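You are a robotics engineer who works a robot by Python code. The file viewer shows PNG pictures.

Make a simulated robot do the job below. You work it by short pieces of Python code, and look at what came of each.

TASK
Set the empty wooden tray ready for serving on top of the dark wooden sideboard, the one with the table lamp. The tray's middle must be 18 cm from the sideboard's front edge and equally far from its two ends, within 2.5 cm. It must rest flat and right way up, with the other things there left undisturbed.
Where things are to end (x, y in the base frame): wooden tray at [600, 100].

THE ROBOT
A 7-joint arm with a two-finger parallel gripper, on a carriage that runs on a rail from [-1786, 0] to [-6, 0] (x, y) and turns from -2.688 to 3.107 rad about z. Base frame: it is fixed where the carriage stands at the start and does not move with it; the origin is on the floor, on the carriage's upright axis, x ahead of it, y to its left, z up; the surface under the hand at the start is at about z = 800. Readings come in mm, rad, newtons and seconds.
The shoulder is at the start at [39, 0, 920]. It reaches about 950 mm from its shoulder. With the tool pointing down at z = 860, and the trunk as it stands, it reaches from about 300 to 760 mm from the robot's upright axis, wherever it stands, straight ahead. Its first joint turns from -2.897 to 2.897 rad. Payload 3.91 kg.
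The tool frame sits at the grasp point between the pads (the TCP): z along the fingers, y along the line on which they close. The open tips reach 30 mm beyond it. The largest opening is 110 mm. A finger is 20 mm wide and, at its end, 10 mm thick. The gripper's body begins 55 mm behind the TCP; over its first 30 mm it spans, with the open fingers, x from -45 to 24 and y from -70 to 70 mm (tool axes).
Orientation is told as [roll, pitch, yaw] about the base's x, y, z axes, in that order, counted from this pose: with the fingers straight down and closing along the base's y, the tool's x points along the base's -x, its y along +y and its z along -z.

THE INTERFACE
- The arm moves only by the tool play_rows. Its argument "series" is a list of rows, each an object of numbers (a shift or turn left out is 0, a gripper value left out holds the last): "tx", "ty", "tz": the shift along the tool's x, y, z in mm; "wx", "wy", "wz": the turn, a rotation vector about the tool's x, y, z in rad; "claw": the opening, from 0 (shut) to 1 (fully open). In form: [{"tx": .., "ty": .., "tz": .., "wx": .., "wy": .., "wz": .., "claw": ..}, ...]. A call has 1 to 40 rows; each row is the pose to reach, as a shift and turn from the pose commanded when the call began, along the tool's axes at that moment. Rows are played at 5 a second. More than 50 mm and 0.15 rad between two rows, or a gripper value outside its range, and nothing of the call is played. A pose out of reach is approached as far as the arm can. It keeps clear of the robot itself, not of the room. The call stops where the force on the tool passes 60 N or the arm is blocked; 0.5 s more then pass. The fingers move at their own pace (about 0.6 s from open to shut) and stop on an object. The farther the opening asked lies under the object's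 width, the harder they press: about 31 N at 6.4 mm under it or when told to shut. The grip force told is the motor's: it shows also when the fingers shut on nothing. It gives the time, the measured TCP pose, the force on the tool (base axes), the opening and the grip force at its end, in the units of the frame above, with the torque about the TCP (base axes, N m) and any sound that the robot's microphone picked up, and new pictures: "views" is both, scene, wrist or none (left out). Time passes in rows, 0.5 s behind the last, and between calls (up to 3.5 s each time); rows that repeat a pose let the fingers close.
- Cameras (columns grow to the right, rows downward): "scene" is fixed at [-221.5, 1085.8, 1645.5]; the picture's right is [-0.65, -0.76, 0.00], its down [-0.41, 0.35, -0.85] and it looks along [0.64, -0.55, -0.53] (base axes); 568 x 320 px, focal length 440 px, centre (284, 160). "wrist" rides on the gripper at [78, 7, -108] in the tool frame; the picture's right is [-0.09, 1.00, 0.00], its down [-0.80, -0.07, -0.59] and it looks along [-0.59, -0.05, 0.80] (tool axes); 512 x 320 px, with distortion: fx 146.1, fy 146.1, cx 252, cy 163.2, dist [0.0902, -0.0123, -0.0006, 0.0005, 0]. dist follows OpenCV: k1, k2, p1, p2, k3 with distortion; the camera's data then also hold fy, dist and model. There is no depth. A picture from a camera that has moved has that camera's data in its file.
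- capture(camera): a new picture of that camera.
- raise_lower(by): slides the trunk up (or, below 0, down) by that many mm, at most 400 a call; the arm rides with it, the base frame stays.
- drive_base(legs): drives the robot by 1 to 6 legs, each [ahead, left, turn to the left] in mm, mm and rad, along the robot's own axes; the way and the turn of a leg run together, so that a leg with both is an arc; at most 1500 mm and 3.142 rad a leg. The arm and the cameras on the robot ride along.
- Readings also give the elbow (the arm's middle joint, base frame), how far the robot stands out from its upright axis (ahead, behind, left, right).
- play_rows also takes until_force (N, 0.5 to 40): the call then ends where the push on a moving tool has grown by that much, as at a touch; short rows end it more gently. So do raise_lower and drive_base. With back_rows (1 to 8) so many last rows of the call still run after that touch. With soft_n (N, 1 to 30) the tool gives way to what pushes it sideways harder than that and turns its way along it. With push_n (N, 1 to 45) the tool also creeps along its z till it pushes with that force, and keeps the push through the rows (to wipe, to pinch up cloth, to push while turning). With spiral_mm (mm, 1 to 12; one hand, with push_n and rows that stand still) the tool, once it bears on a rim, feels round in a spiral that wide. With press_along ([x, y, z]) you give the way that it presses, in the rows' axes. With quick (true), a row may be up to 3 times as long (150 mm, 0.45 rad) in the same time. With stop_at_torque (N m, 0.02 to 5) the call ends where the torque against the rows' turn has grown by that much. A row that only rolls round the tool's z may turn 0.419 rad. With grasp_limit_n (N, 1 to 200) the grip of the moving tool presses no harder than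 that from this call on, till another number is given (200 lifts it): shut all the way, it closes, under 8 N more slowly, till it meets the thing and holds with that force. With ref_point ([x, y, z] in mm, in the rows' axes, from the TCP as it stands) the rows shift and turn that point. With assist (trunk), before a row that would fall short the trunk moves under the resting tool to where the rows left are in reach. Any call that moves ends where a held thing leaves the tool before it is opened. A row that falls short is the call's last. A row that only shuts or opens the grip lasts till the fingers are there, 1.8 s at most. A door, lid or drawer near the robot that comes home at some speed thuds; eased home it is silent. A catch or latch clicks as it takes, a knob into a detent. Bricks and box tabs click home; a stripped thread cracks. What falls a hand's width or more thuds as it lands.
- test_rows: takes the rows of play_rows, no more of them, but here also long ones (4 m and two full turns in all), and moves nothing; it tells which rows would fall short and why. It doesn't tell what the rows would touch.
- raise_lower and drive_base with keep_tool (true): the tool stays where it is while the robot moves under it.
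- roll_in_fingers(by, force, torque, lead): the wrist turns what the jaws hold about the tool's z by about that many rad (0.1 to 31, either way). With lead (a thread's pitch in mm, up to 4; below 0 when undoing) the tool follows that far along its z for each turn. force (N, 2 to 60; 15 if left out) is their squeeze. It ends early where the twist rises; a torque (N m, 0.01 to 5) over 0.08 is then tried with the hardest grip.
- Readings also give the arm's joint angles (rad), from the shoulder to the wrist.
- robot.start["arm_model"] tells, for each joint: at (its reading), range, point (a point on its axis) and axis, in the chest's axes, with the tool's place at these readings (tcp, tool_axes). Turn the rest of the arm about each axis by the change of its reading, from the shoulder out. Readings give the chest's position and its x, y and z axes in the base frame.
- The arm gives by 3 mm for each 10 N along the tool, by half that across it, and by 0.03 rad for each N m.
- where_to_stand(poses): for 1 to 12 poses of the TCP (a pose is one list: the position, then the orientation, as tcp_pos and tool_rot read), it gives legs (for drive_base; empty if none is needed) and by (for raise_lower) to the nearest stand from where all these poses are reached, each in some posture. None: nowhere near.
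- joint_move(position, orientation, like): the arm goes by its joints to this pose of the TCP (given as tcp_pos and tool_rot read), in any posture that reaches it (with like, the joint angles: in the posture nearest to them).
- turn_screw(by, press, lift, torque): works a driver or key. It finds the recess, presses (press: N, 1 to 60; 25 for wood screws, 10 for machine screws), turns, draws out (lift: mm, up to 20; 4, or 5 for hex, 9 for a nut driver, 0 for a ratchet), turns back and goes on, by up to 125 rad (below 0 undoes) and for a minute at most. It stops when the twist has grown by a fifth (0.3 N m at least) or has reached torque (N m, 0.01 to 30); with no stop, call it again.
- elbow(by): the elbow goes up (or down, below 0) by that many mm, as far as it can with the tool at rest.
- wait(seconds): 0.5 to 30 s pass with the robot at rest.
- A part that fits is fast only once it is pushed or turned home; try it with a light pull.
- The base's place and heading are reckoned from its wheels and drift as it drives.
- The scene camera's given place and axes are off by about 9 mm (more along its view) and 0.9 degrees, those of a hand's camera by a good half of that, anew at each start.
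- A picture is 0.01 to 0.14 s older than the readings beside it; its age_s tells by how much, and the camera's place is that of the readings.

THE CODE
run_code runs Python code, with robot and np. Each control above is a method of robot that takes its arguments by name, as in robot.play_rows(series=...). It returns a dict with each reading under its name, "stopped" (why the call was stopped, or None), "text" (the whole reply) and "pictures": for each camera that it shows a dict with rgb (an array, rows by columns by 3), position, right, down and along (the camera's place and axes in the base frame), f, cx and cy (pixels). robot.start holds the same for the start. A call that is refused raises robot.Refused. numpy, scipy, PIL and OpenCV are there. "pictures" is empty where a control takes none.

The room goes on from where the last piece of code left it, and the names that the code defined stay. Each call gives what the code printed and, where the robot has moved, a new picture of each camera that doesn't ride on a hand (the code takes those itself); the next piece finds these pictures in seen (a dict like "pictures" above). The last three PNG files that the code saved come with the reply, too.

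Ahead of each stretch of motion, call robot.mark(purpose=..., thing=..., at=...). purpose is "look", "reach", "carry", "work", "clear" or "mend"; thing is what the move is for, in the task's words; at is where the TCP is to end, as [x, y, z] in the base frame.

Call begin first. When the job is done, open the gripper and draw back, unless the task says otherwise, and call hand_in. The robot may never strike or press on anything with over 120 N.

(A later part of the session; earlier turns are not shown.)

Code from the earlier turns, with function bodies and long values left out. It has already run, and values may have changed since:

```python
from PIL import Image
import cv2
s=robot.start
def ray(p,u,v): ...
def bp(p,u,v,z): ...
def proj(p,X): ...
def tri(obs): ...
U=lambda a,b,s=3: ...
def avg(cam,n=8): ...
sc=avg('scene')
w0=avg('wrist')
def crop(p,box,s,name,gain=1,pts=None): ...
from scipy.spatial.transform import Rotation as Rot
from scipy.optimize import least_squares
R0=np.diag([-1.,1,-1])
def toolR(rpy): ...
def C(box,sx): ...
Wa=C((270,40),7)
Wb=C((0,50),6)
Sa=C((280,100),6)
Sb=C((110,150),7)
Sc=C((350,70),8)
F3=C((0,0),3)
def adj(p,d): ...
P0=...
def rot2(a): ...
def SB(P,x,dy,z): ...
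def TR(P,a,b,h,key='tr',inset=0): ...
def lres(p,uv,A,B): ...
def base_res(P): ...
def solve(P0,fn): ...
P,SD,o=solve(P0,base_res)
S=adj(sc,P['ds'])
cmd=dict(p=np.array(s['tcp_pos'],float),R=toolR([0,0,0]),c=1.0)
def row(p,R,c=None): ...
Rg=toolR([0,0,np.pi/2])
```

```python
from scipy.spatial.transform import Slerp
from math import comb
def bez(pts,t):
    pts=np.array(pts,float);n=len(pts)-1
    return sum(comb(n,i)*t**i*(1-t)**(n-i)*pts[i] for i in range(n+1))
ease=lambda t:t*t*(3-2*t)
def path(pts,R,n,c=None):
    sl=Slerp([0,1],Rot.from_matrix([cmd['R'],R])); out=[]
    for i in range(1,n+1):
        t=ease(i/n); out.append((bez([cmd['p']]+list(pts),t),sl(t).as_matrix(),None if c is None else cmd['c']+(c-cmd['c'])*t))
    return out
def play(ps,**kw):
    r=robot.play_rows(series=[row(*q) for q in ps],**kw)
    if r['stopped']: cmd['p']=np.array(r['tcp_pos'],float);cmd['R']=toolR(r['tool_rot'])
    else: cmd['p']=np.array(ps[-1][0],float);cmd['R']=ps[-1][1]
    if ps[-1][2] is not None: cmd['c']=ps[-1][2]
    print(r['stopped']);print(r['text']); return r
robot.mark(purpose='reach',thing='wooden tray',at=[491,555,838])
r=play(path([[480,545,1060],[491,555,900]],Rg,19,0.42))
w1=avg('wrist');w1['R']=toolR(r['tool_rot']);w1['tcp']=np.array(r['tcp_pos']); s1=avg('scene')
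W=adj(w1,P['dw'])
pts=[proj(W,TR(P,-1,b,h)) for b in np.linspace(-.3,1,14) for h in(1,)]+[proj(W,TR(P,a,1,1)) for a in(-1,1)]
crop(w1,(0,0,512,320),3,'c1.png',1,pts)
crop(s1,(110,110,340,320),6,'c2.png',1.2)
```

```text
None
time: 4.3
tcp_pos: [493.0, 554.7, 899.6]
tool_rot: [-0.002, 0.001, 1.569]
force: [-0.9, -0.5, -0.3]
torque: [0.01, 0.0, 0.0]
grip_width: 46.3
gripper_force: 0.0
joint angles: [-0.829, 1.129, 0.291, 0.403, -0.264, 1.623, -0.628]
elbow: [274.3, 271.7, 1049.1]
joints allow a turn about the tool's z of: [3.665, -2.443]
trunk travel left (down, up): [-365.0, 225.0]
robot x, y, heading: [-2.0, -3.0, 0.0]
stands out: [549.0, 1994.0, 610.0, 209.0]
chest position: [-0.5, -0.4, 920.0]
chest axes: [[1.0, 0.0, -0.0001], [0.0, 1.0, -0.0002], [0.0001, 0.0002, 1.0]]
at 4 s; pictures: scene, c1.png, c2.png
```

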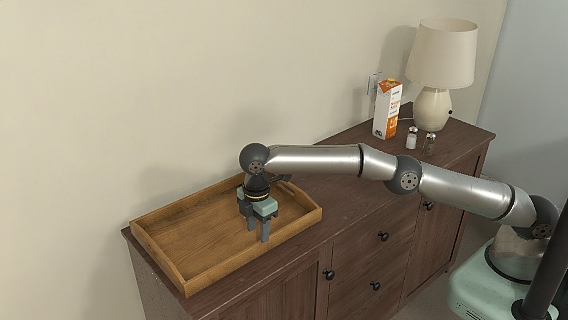

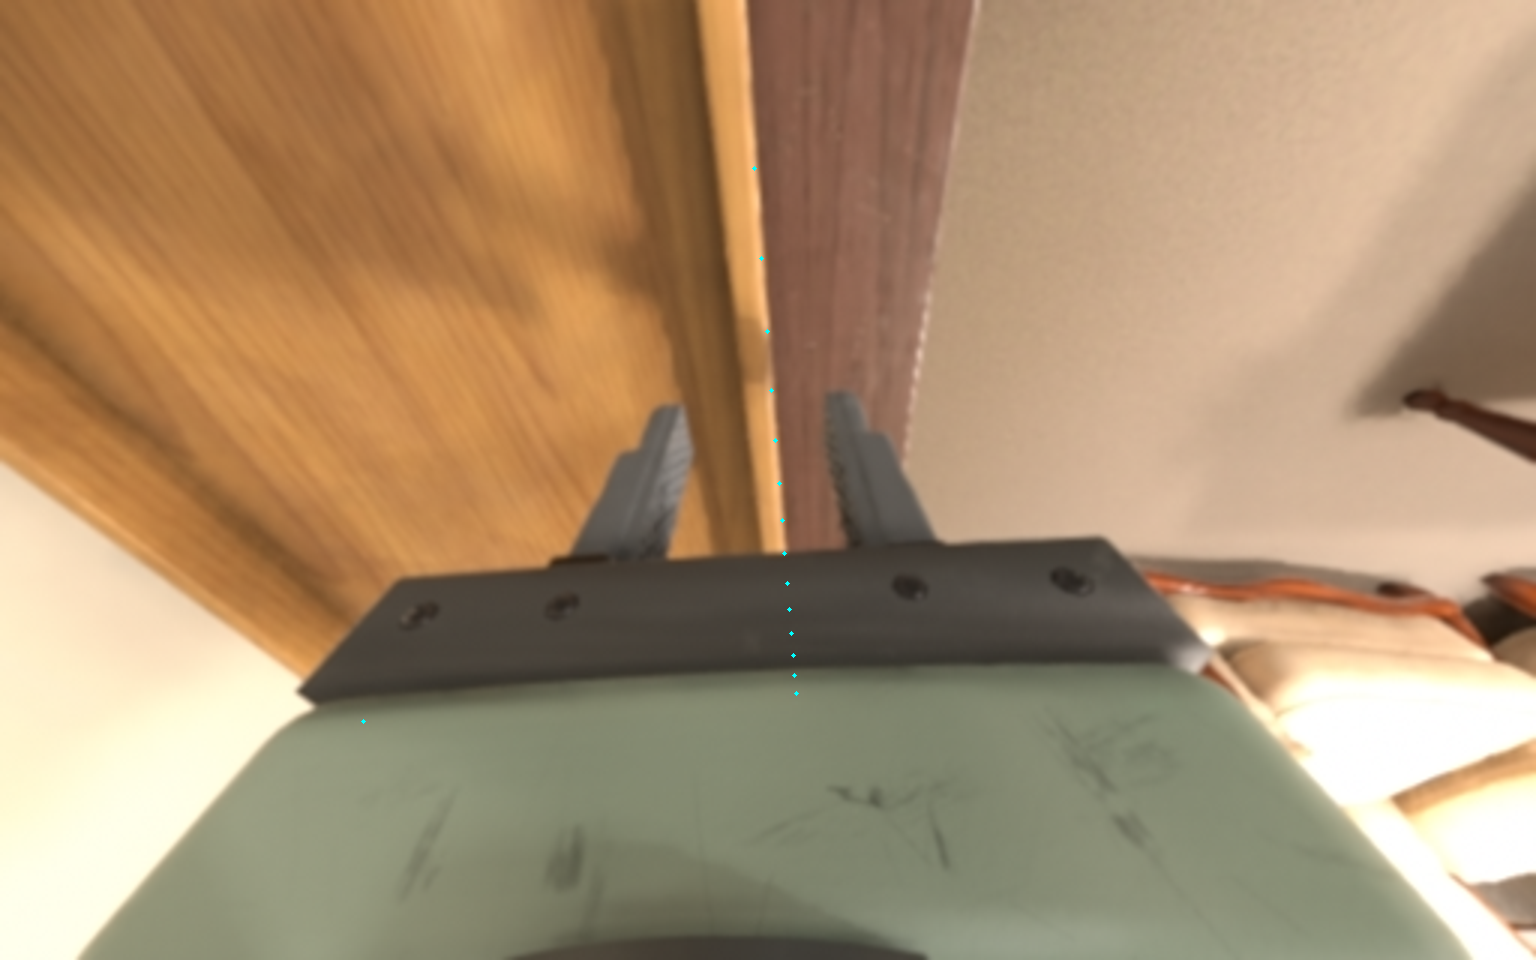

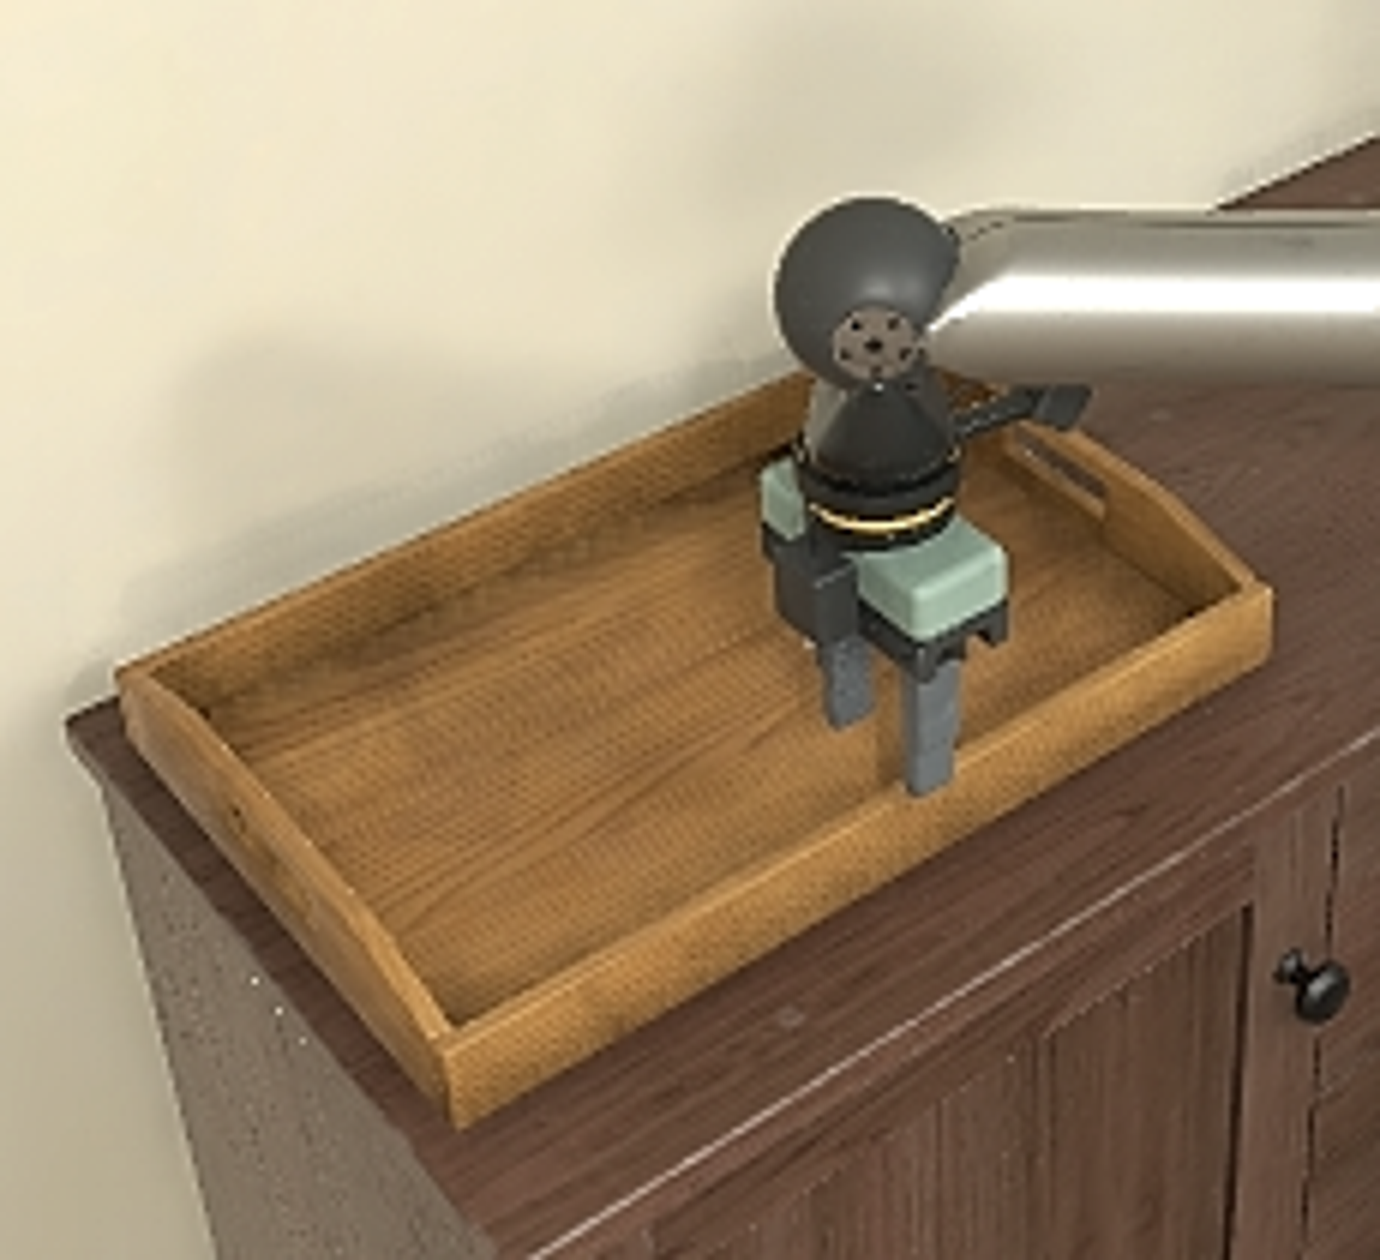

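```python
Sd=C((110,110),6)
def res2(P):
    r=base_res(P); S=adj(sc,P['ds']);W=adj(w1,P['dw']);W0=adj(w0,P['dw'])
    zs,xf,xb,yc,hl,_=P['sb']; t,fl=P['tw']; H=P['tr'][5]
    def pt(p,uv,X,sg=.5): r.extend((proj(p,X)-uv)/sg)
    def ln(p,uv,A,B,sg=.6): r.extend(np.array(lres(p,uv,A,B))/sg)
    for uv in[F3(974,10),F3(928,300),F3(908,440)]: ln(W,uv,SB(P,xf,hl,zs),SB(P,xf,-hl,zs))
    for uv in[F3(747,5),F3(764,280),F3(785,545)]: ln(W,uv,TR(P,-1,-1,1),TR(P,-1,1,1))
    for uv in[F3(697,5),F3(729,280),F3(760,545)]: ln(W,uv,TR(P,-1,-1,1,inset=t),TR(P,-1,1,1,inset=t))
    for uv in[F3(0,461),F3(300,679)]: ln(W,uv,TR(P,1,-1,1),TR(P,1,1,1),1)
    T=lambda w,v:w['tcp']+w['R']@np.array(v,float)
    pt(S,Sd(928,786),T(w1,[0,28,30]),1);pt(S,Sd(850,718),T(w1,[0,-28,30]),1)
    pt(W,F3(682,404),T(w1,[10,-23.1,30]),1);pt(W,F3(825,393),T(w1,[10,23.1,30]),1)
    pt(W0,Wb(1173,519),T(w0,[10,-55,30]),1);pt(W0,Wa(272,618),T(w0,[10,55,30]),1)
    pt(S,Sb(1037,190),TR(P,1,-1,fl/H,inset=t),1)
    ln(S,Sb(1340,397),TR(P,1,-1,fl/H,inset=t),TR(P,-1,-1,fl/H,inset=t),.7)
    ln(S,Sb(880,270),TR(P,1,-1,fl/H,inset=t),TR(P,1,1,fl/H,inset=t),.7)
    return r
P['tw']=np.array([12,7.])
P,SD,o=solve(P,res2)
for k in('ds','dw','sb','tr','tw'): print(k,P[k],SD[k])
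print(np.round(o.fun[-28:],1))
print(TR(P,-1,0,1,inset=P['tw'][0]/2))
```

```text
ds [ 4.138 -9.463  1.908 -0.007 -0.002 -0.003] [4.991 3.595 4.358 0.002 0.003 0.003]
dw [-2.612  1.42   3.553  0.01  -0.012  0.003] [0.979 0.642 1.395 0.002 0.004 0.003]
sb [796.886 415.889 832.507  99.122 700.598  -0.001] [1.72  1.388 3.168 1.739 3.329 0.003]
tr [639.56  551.843  -0.001 458.234 306.884  47.549] [1.568 1.914 0.004 2.477 2.764 1.531]
tw [11.751  8.133] [0.508 2.888]
[-0.6 -0.8 -0.2  0.2 -0.6  0.4 -0.5 -0.3  0.1  0.5 -0.1  0.   0.2 -1.1  0.2 -0.8  0.3  0.2 -1.3  0.1  1.4 -0.1 -0.3 -1.3  0.1  0.2 -1.1 -1.2]
[491.994 552.03  844.435]
at 4 s; pictures: none, as the robot has not moved
```

```python
robot.mark(purpose='reach',thing='wooden tray',at=[492,552,838])
ps=path([[490.5,552.5,870],[490.5,552.5,838]],Rg,7,0.34)
ps+= [(ps[-1][0],Rg,0.0)]
r=play(ps)
g0=r
w2=avg('wrist',4);w2['R']=toolR(r['tool_rot']);w2['tcp']=np.array(r['tcp_pos']); s2=avg('scene',4)
crop(w2,(0,0,512,320),3,'c1.png')
crop(s2,(110,110,340,320),6,'c2.png',1.2)
```

```text
None
time: 6.5
tcp_pos: [491.8, 553.1, 839.3]
tool_rot: [-0.002, 0.001, 1.569]
force: [0.8, 0.2, -0.2]
torque: [-0.02, 0.02, 0.05]
grip_width: 11.1
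gripper_force: 31.5
joint angles: [-0.792, 1.089, 0.29, 0.661, -0.26, 1.414, -0.599]
elbow: [278.6, 261.2, 1065.4]
joints allow a turn about the tool's z of: [3.84, -2.443]
trunk travel left (down, up): [-365.0, 225.0]
robot x, y, heading: [-2.0, -3.0, 0.0]
stands out: [549.0, 1994.0, 606.0, 209.0]
chest position: [-0.5, -0.5, 920.0]
chest axes: [[1.0, 0.0, -0.0001], [0.0, 1.0, 0.0], [0.0001, 0.0, 1.0]]
at 7 s; pictures: scene, c1.png, c2.png
```

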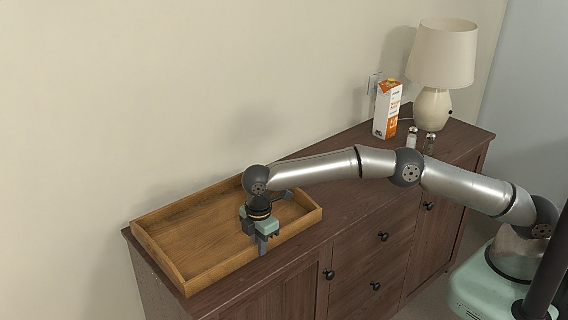

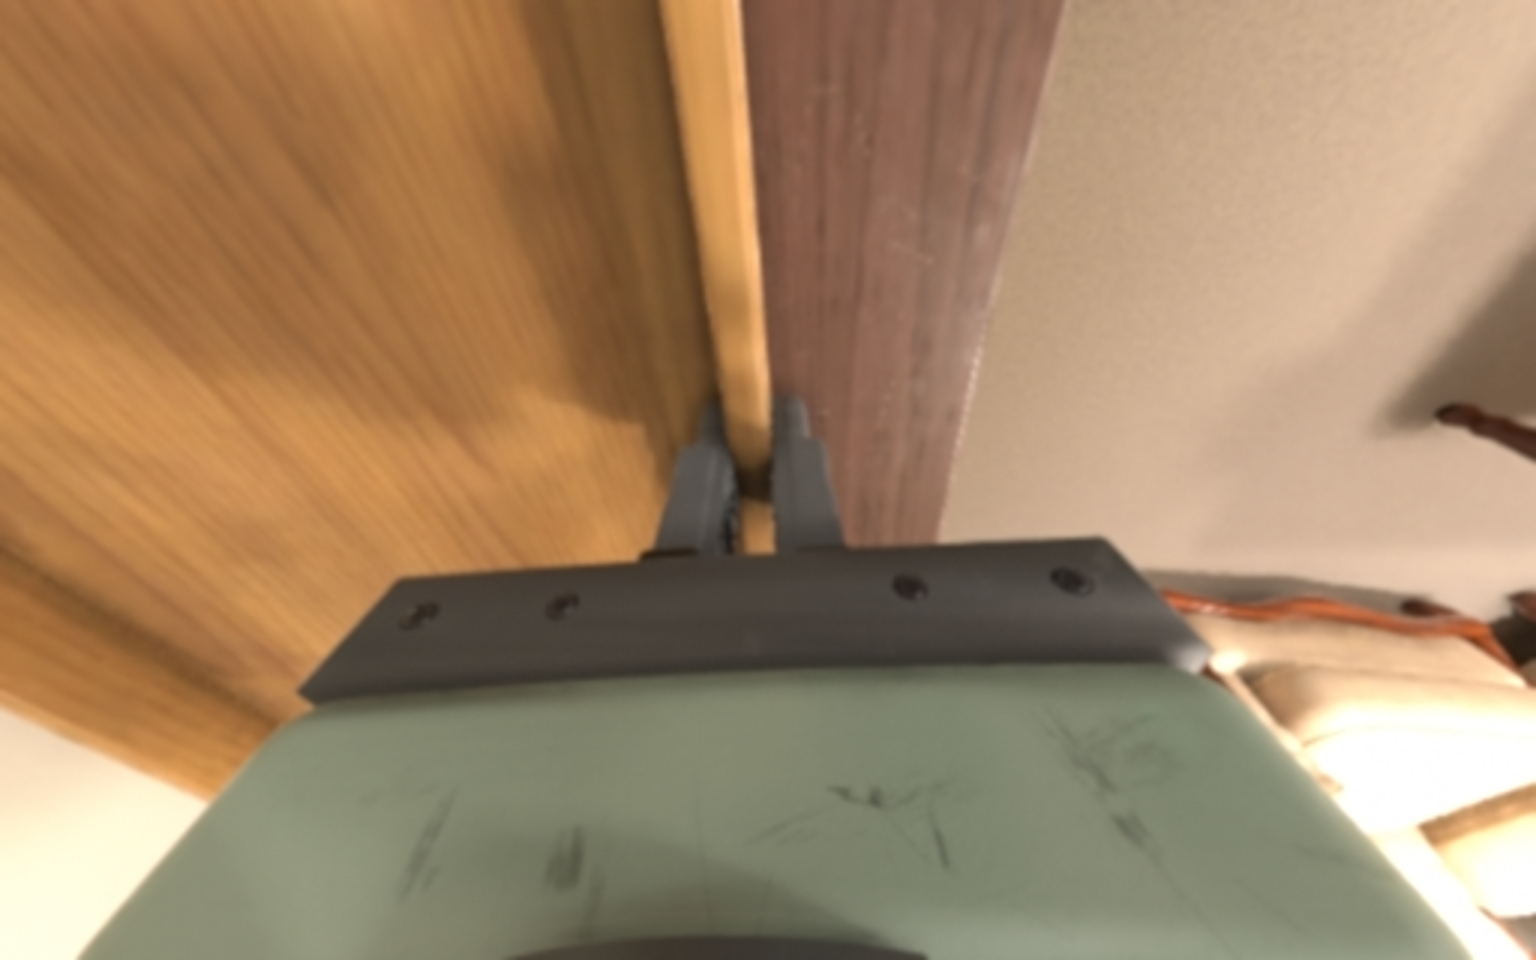

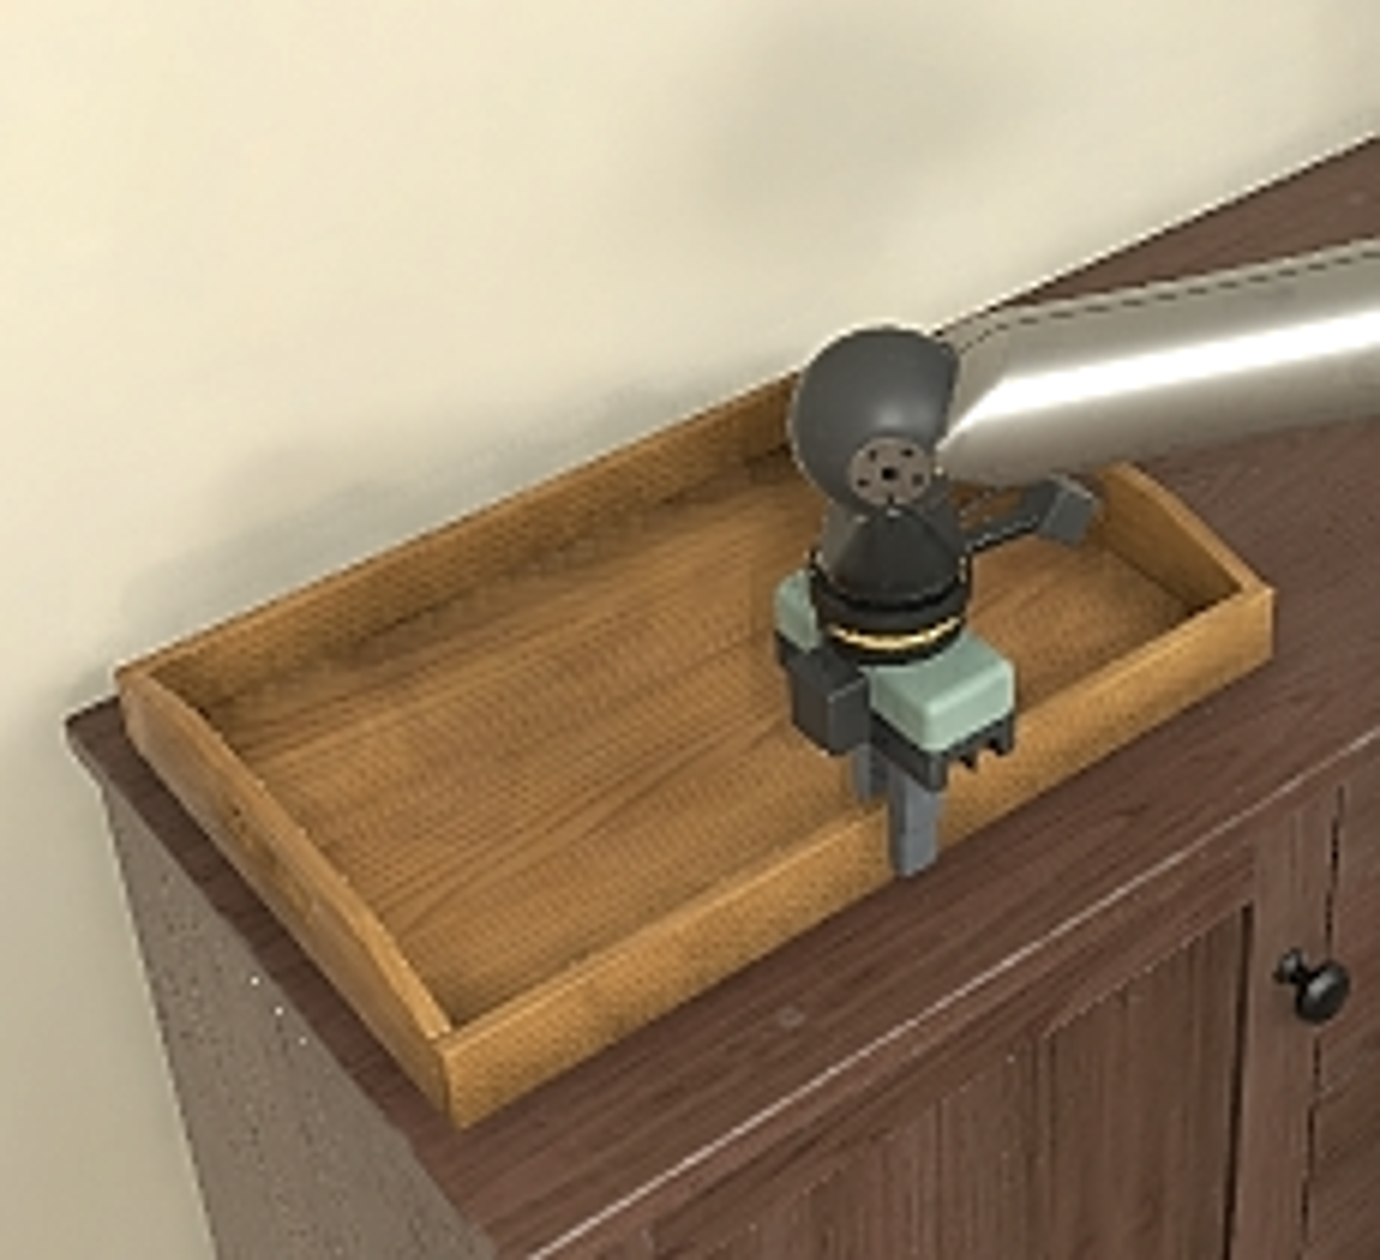

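```python
robot.mark(purpose='carry',thing='wooden tray',at=[451,100,838])
Ry=lambda a:Rot.from_rotvec([0,a,0]).as_matrix()
r=play(path([[490,552.5,858],[486,550,874]],Ry(-0.06)@Rg,7))
w3=avg('wrist',4);w3['R']=toolR(r['tool_rot']);w3['tcp']=np.array(r['tcp_pos']); s3=avg('scene',4)
crop(w3,(0,0,512,320),3,'c1.png')
crop(s3,(110,110,340,320),6,'c2.png',1.2)
```

```text
None
time: 9.0
tcp_pos: [488.9, 551.3, 874.8]
tool_rot: [-0.058, 0.0, 1.573]
force: [0.2, -0.3, -7.8]
torque: [0.16, 1.13, -0.03]
grip_width: 16.7
gripper_force: 30.7
joint angles: [-0.806, 1.012, 0.274, 0.71, -0.283, 1.405, -0.579]
elbow: [268.3, 254.2, 1090.4]
joints allow a turn about the tool's z of: [3.84, -2.618]
trunk travel left (down, up): [-365.0, 225.0]
robot x, y, heading: [-2.0, -3.0, 0.0]
stands out: [541.0, 1994.0, 604.0, 209.0]
chest position: [-0.3, -0.2, 920.0]
chest axes: [[1.0, 0.0, -0.0004], [0.0, 1.0, -0.0004], [0.0004, 0.0004, 1.0]]
at 9 s; pictures: scene, c1.png, c2.png
```

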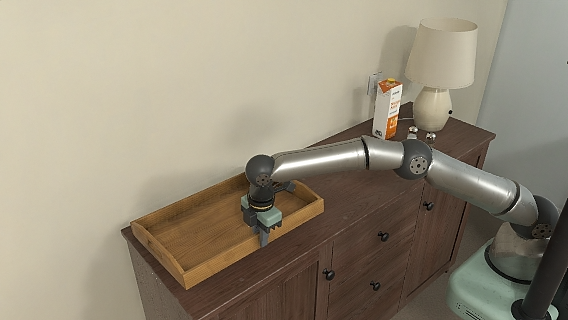

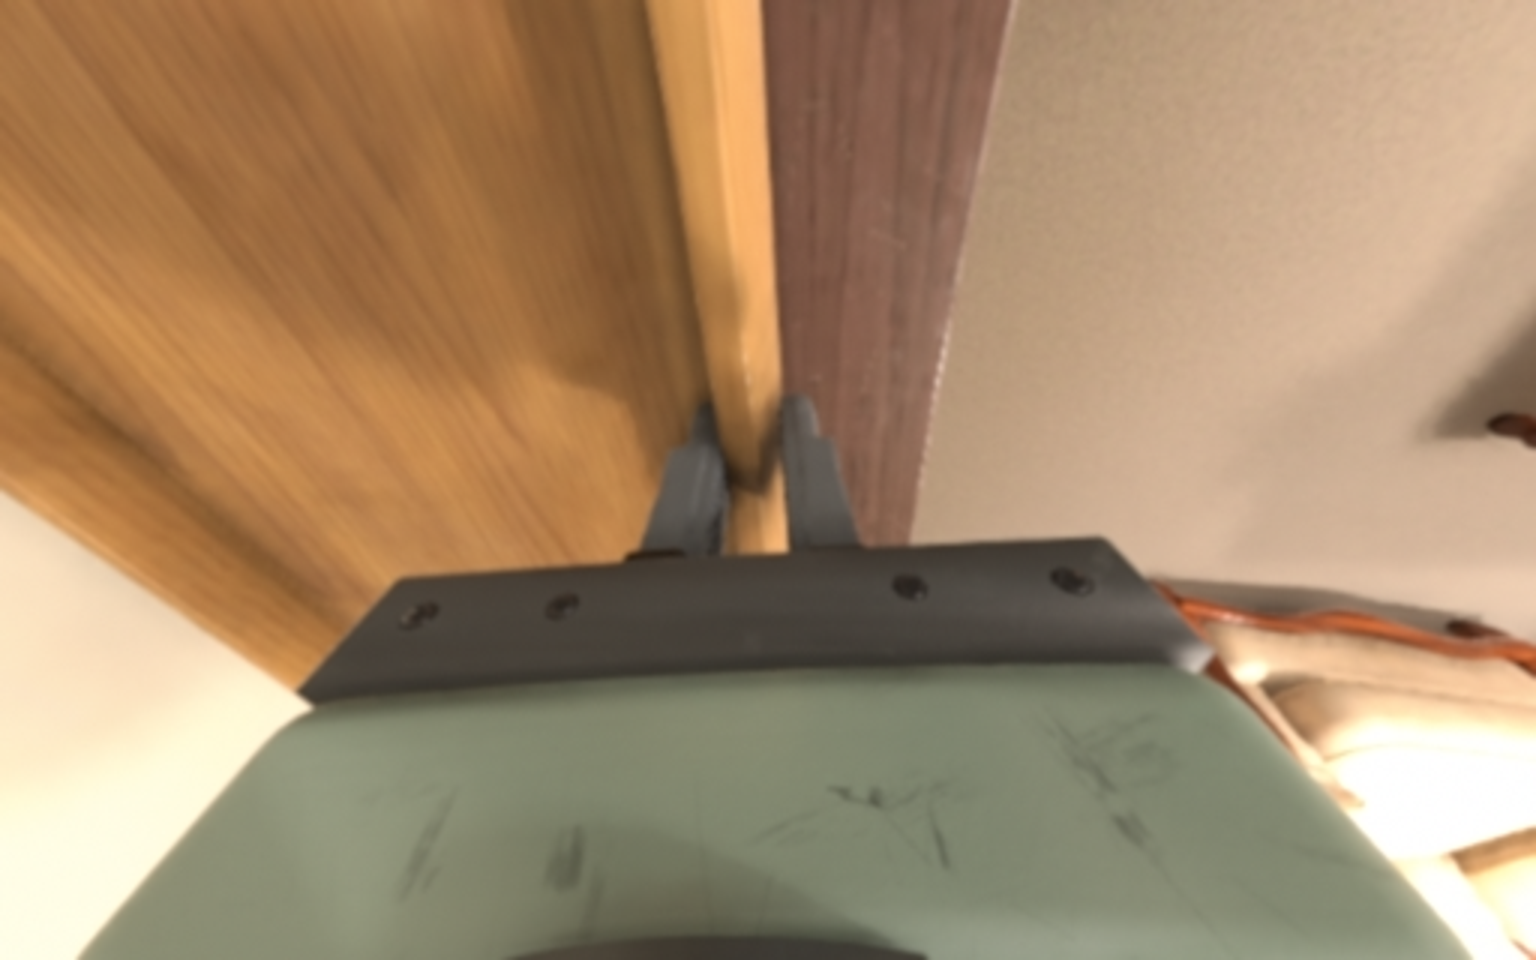

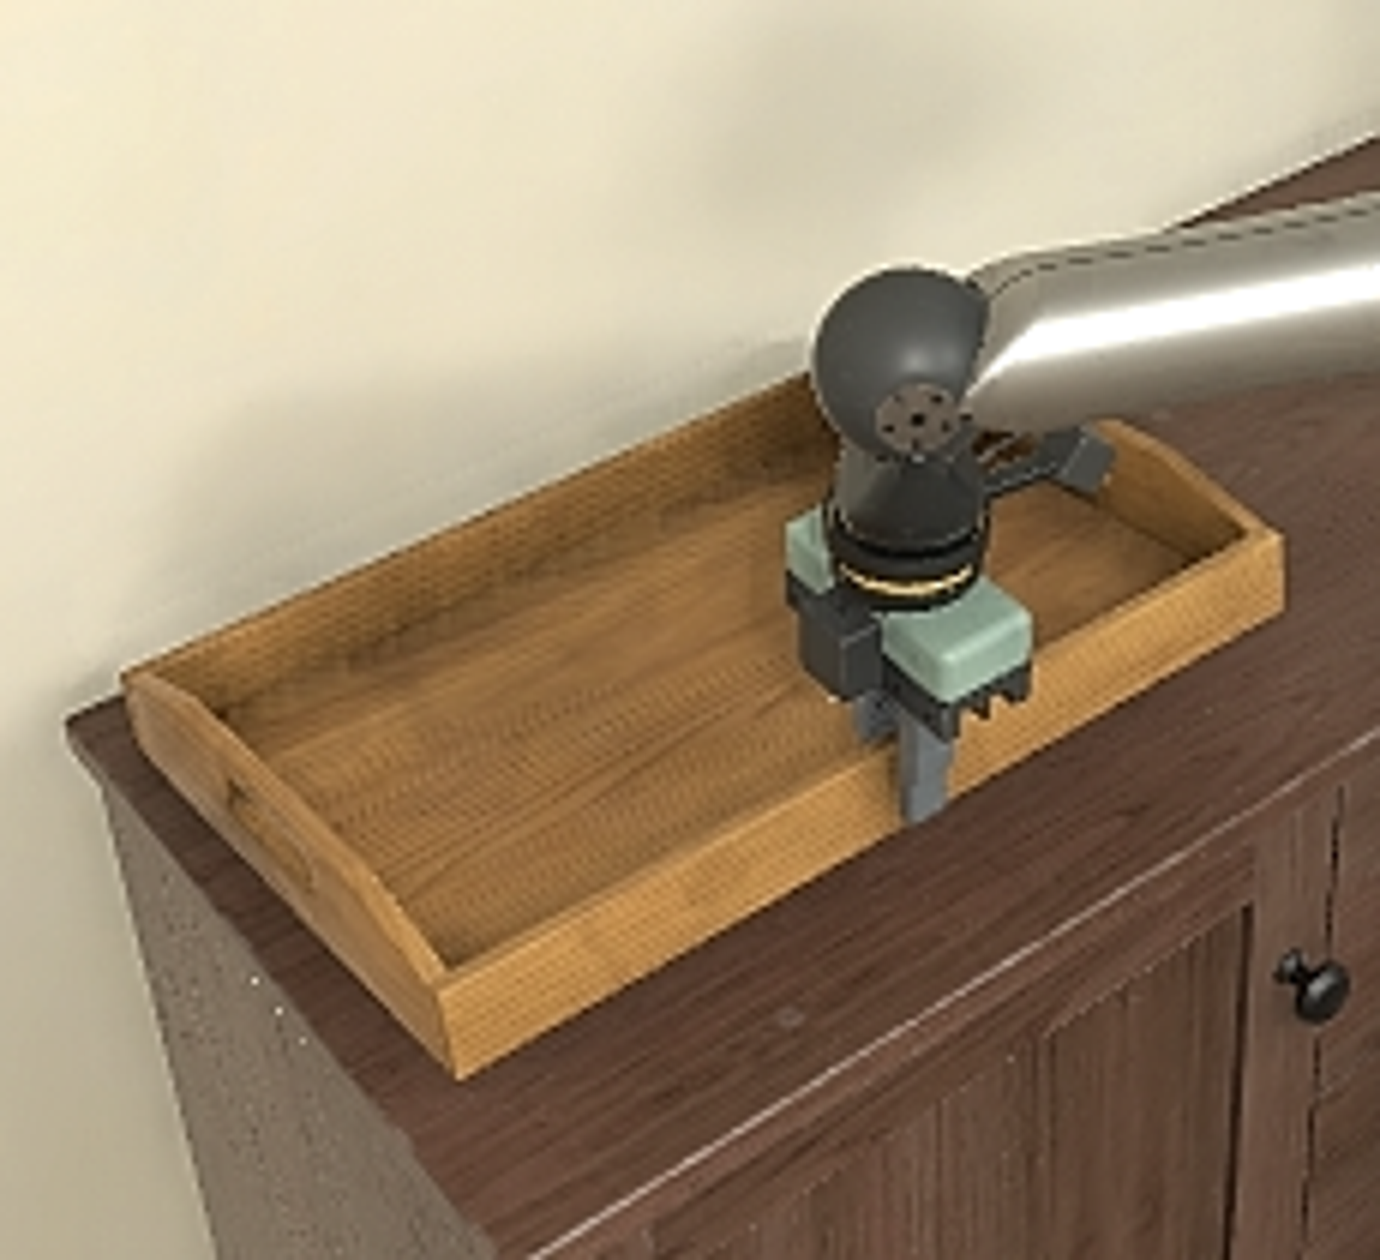

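```python
robot.mark(purpose='carry',thing='wooden tray',at=[450,100,838])
r=play(path([[462,420,876],[449,200,876],[449,102,868]],Ry(-0.06)@Rg,26))
w4=avg('wrist',4);w4['R']=toolR(r['tool_rot']);w4['tcp']=np.array(r['tcp_pos']); s4=avg('scene',4)
crop(w4,(0,0,512,320),3,'c1.png')
S=adj(sc,P['ds']); P['goal']=np.array([598,99.5,0])
crop(s4,(250,70,510,250),6,'c2.png',1.2,[proj(S,TR(P,a,b,1,'goal')) for a in(-1,1) for b in(-1,1)])
```

```text
None
time: 14.6
tcp_pos: [450.8, 102.6, 868.1]
tool_rot: [-0.061, -0.001, 1.568]
force: [0.0, -0.6, -7.3]
torque: [0.34, 0.97, 0.04]
grip_width: 15.4
gripper_force: 30.7
joint angles: [-0.056, 0.218, 0.218, 2.08, -0.089, 0.791, -1.239]
elbow: [158.0, 15.0, 1281.7]
joints allow a turn about the tool's z of: [5.411, -2.618]
trunk travel left (down, up): [-365.0, 225.0]
robot x, y, heading: [-2.0, -3.0, 0.0]
stands out: [505.0, 1994.0, 244.0, 209.0]
chest position: [-0.3, -0.5, 920.0]
chest axes: [[1.0, 0.0, -0.0004], [0.0, 1.0, 0.0], [0.0004, 0.0, 1.0]]
at 15 s; pictures: scene, c1.png, c2.png
```

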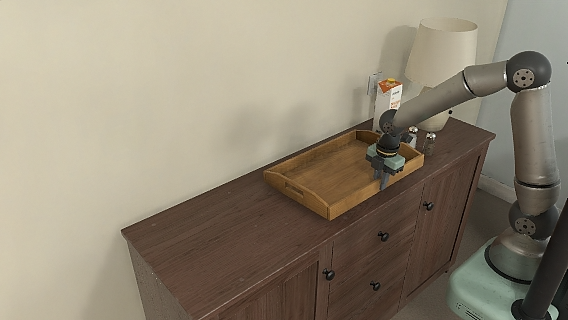

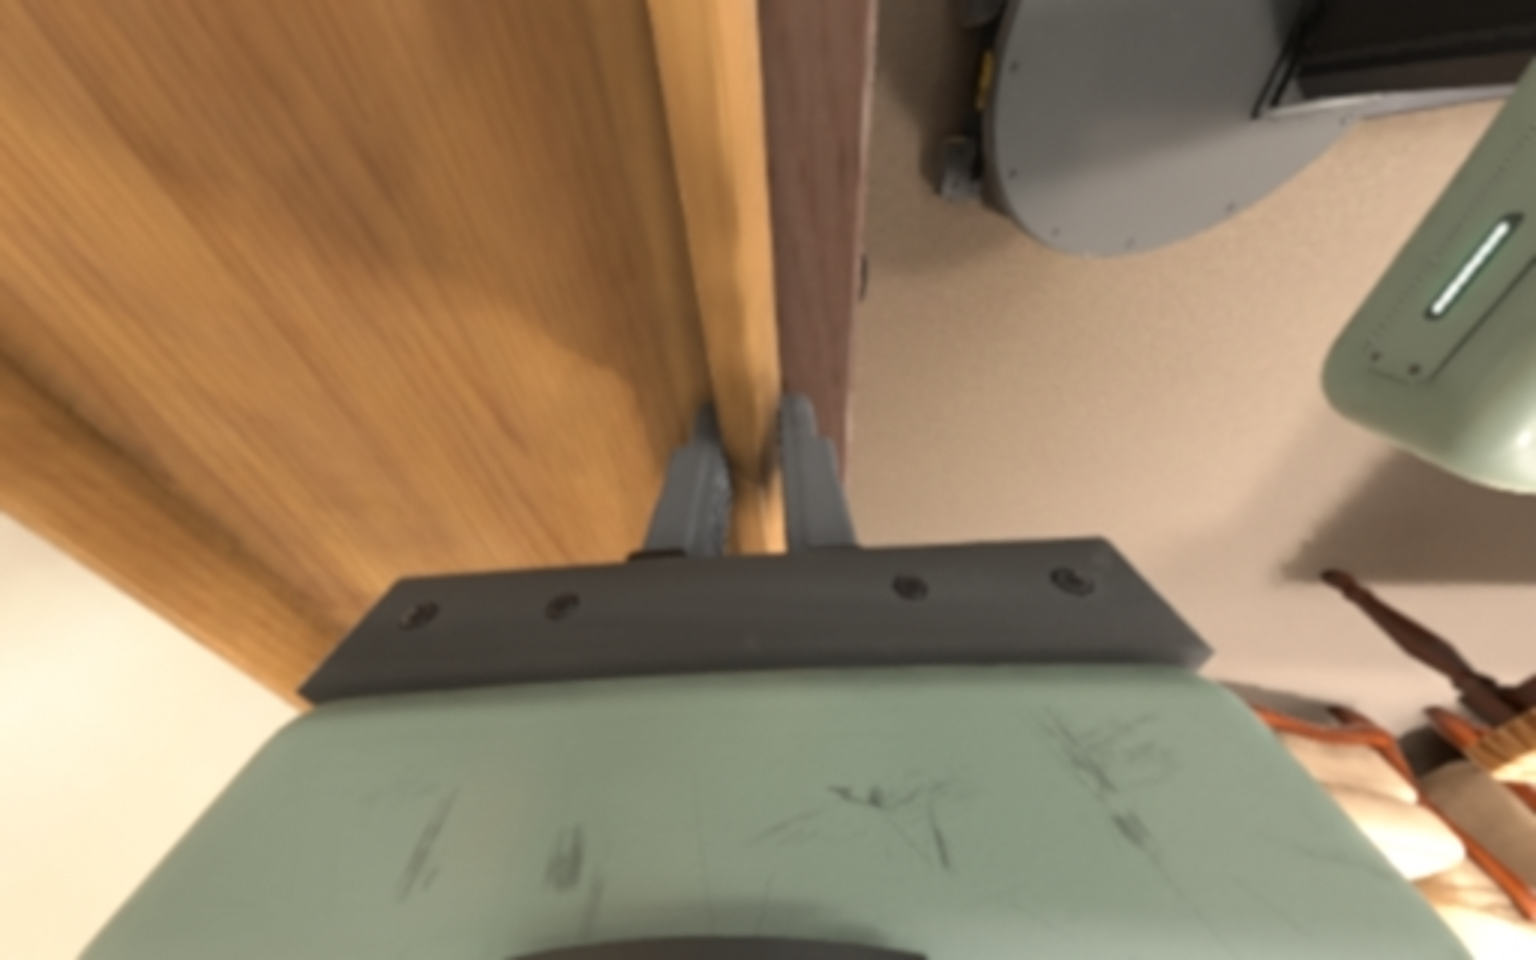

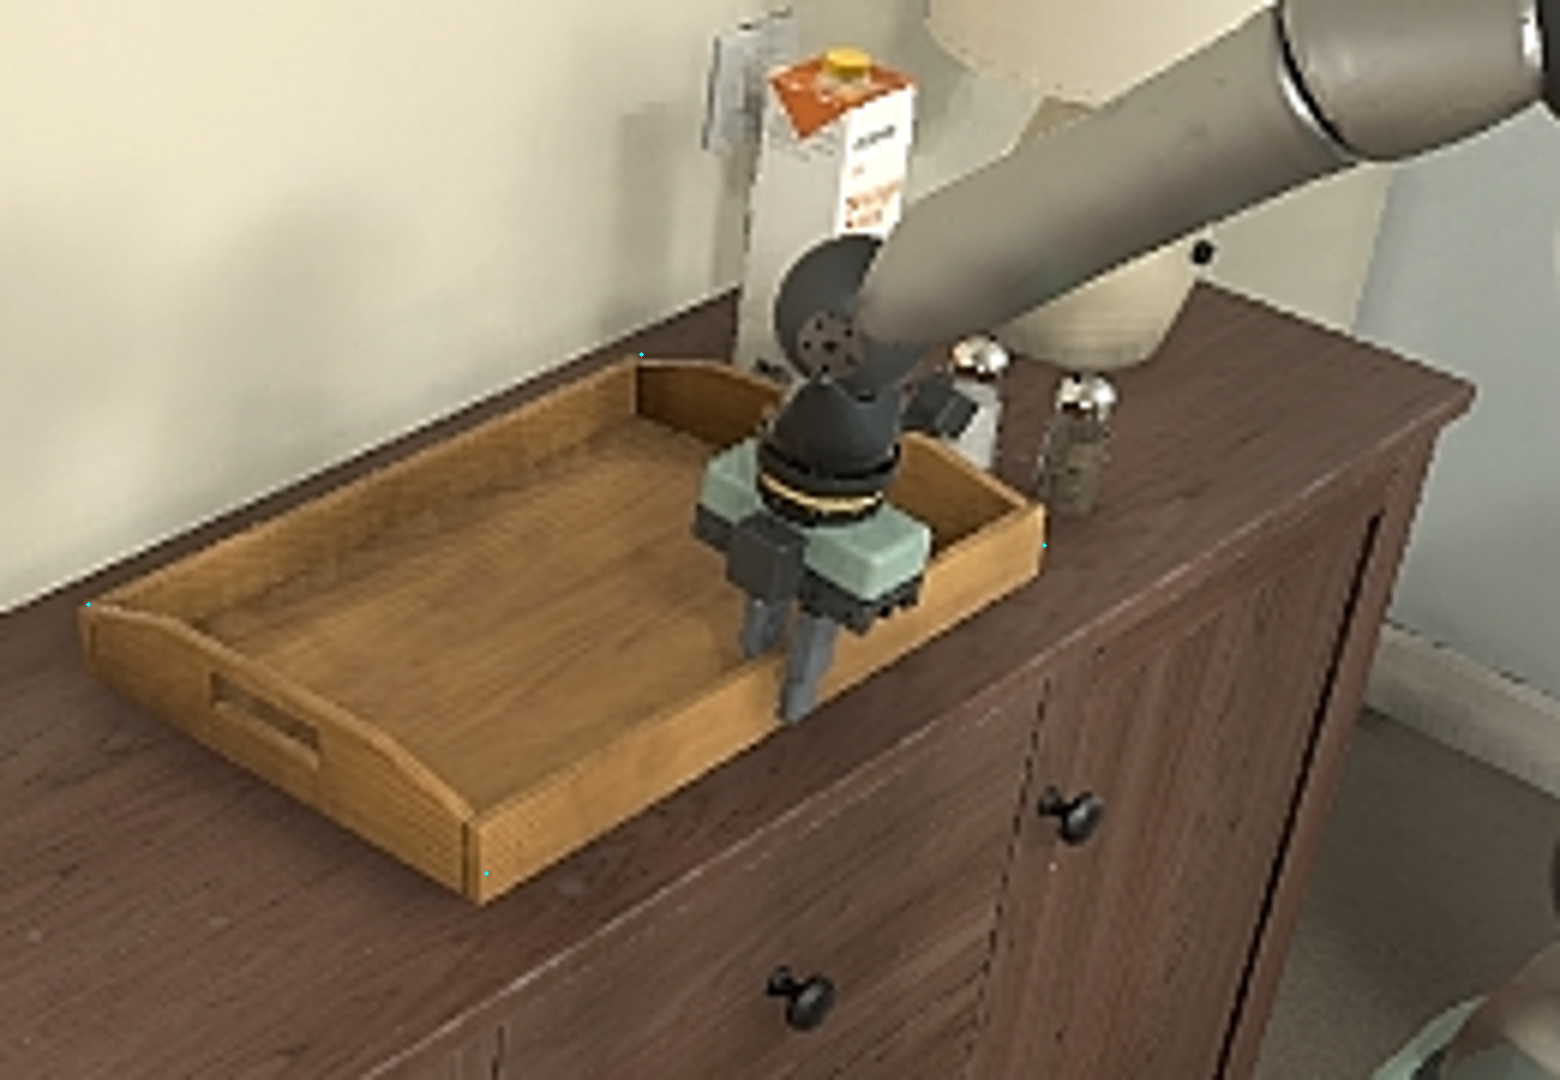

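```python
robot.mark(purpose='carry',thing='wooden tray',at=[450,99,839])
r=play(path([[449,99,852],[449,98.5,838.5]],Rg,7))
s5=avg('scene',4)
crop(s5,(250,70,510,250),6,'c2.png',1.2,[proj(S,TR(P,a,b,h,'goal')) for a in(-1,1) for b in(-1,1) for h in(0,1)])
```

```text
None
time: 16.3
tcp_pos: [450.4, 98.4, 842.8]
tool_rot: [-0.007, 0.002, 1.57]
force: [0.7, -0.4, 1.4]
torque: [0.05, 0.57, 0.18]
grip_width: 10.9
gripper_force: 31.0
joint angles: [-0.049, 0.286, 0.216, 2.075, -0.089, 0.784, -1.251]
elbow: [181.7, 11.2, 1271.5]
joints allow a turn about the tool's z of: [5.411, -2.618]
trunk travel left (down, up): [-365.0, 225.0]
robot x, y, heading: [-2.0, -3.0, 0.0]
stands out: [508.0, 1994.0, 243.0, 209.0]
chest position: [-0.6, -0.6, 920.2]
chest axes: [[1.0, 0.0, 0.0], [0.0, 1.0, 0.0001], [0.0, -0.0001, 1.0]]
at 16 s; pictures: scene, c2.png
```

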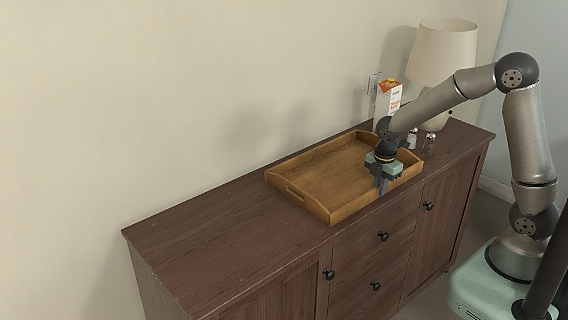

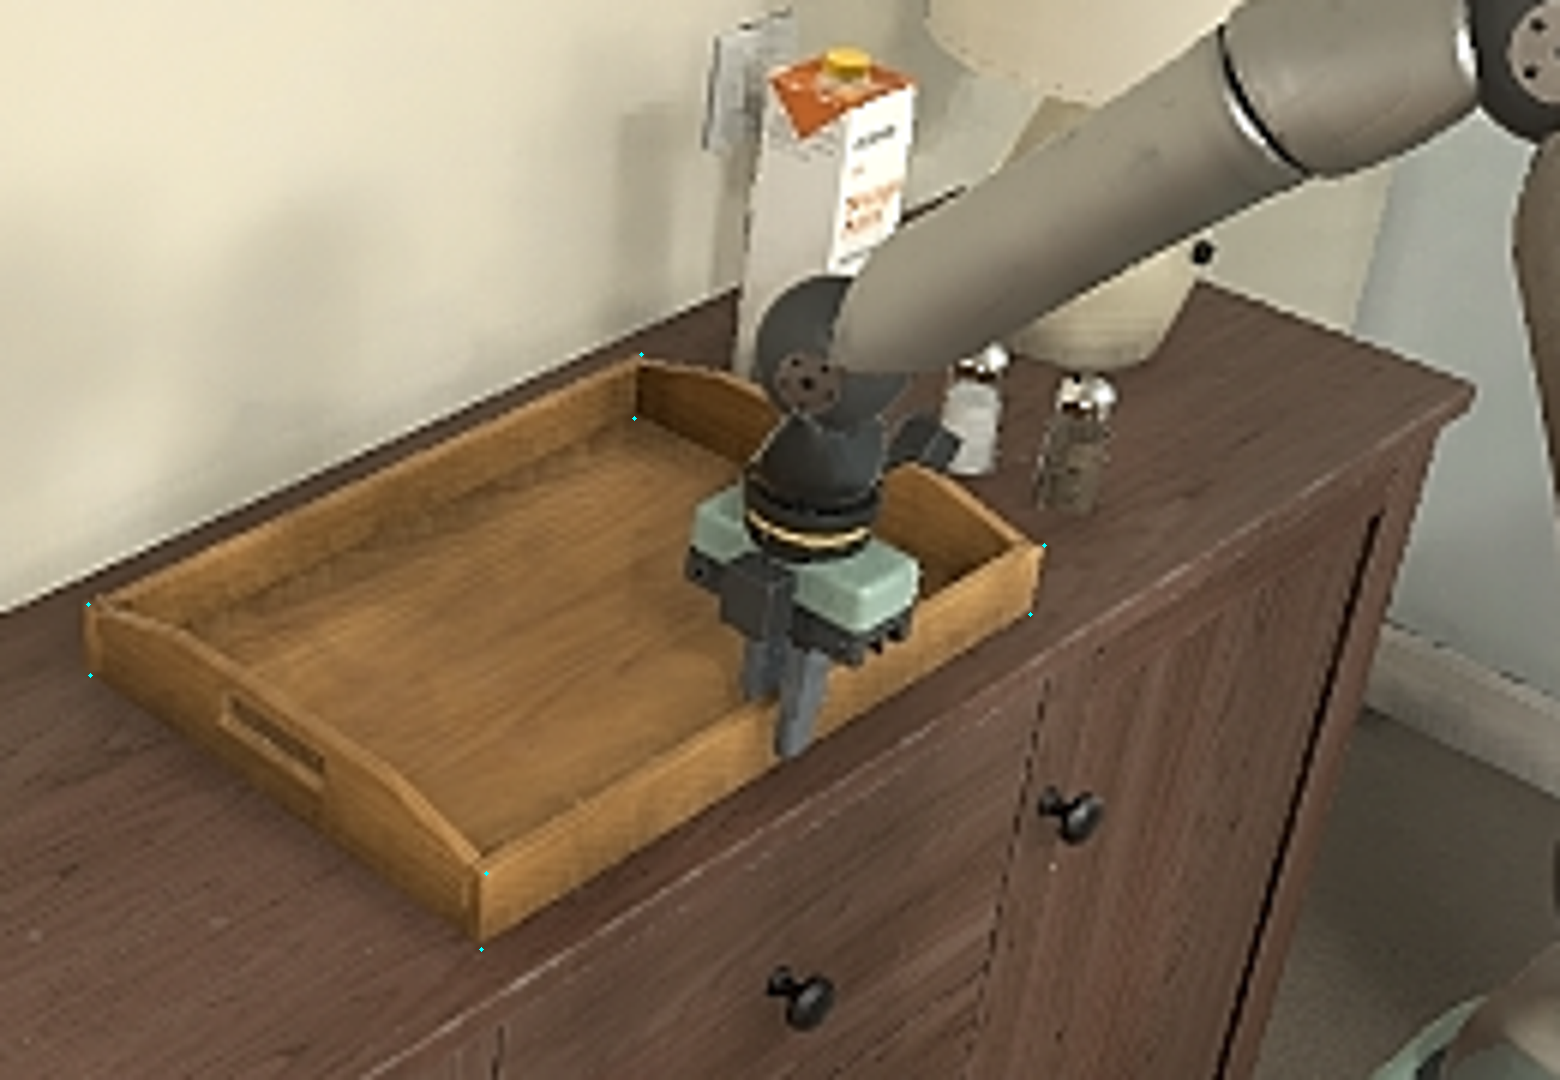

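```python
robot.mark(purpose='clear',thing='wooden tray',at=[385,98,1050])
p0=cmd['p'].copy()+[0,0,1.5]
ps=[(p0,Rg,0.15),(p0+[0,0,1],Rg,0.36)]
for i in range(1,14):
    t=ease(i/13)
    ps.append((bez([p0+[0,0,1],[449,98.5,930],[445,98.5,1000],[385,98,1050]],t),Rg,0.40+0.60*min(1,max(0,(t-.2)/.7))))
r=play(ps)
w6=avg('wrist');w6['R']=toolR(r['tool_rot']);w6['tcp']=np.array(r['tcp_pos']); s6=avg('scene')
W=adj(w6,P['dw'])
crop(w6,(0,0,512,320),3,'c1.png',1,[proj(W,TR(P,a,b,1,'goal')) for a in(-1,1) for b in(-.5,0,.5,1)])
crop(s6,(250,70,510,250),6,'c2.png',1.2)
```

```text
None
time: 20.4
tcp_pos: [386.6, 97.0, 1050.6]
tool_rot: [0.0, 0.002, 1.57]
force: [-0.2, 0.1, 0.3]
torque: [0.0, -0.01, 0.02]
grip_width: 110.0
gripper_force: 0.2
joint angles: [-0.021, -0.096, 0.232, 1.897, 0.023, 1.339, -1.323]
elbow: [38.4, 6.1, 1300.4]
joints allow a turn about the tool's z of: [4.363, -1.571]
trunk travel left (down, up): [-365.0, 225.0]
robot x, y, heading: [-2.0, -3.0, 0.0]
stands out: [458.0, 1994.0, 243.0, 209.0]
chest position: [-0.6, -0.5, 920.0]
chest axes: [[1.0, 0.0, 0.0001], [0.0, 1.0, 0.0], [-0.0001, 0.0, 1.0]]
at 20 s; pictures: scene, c1.png, c2.png
```

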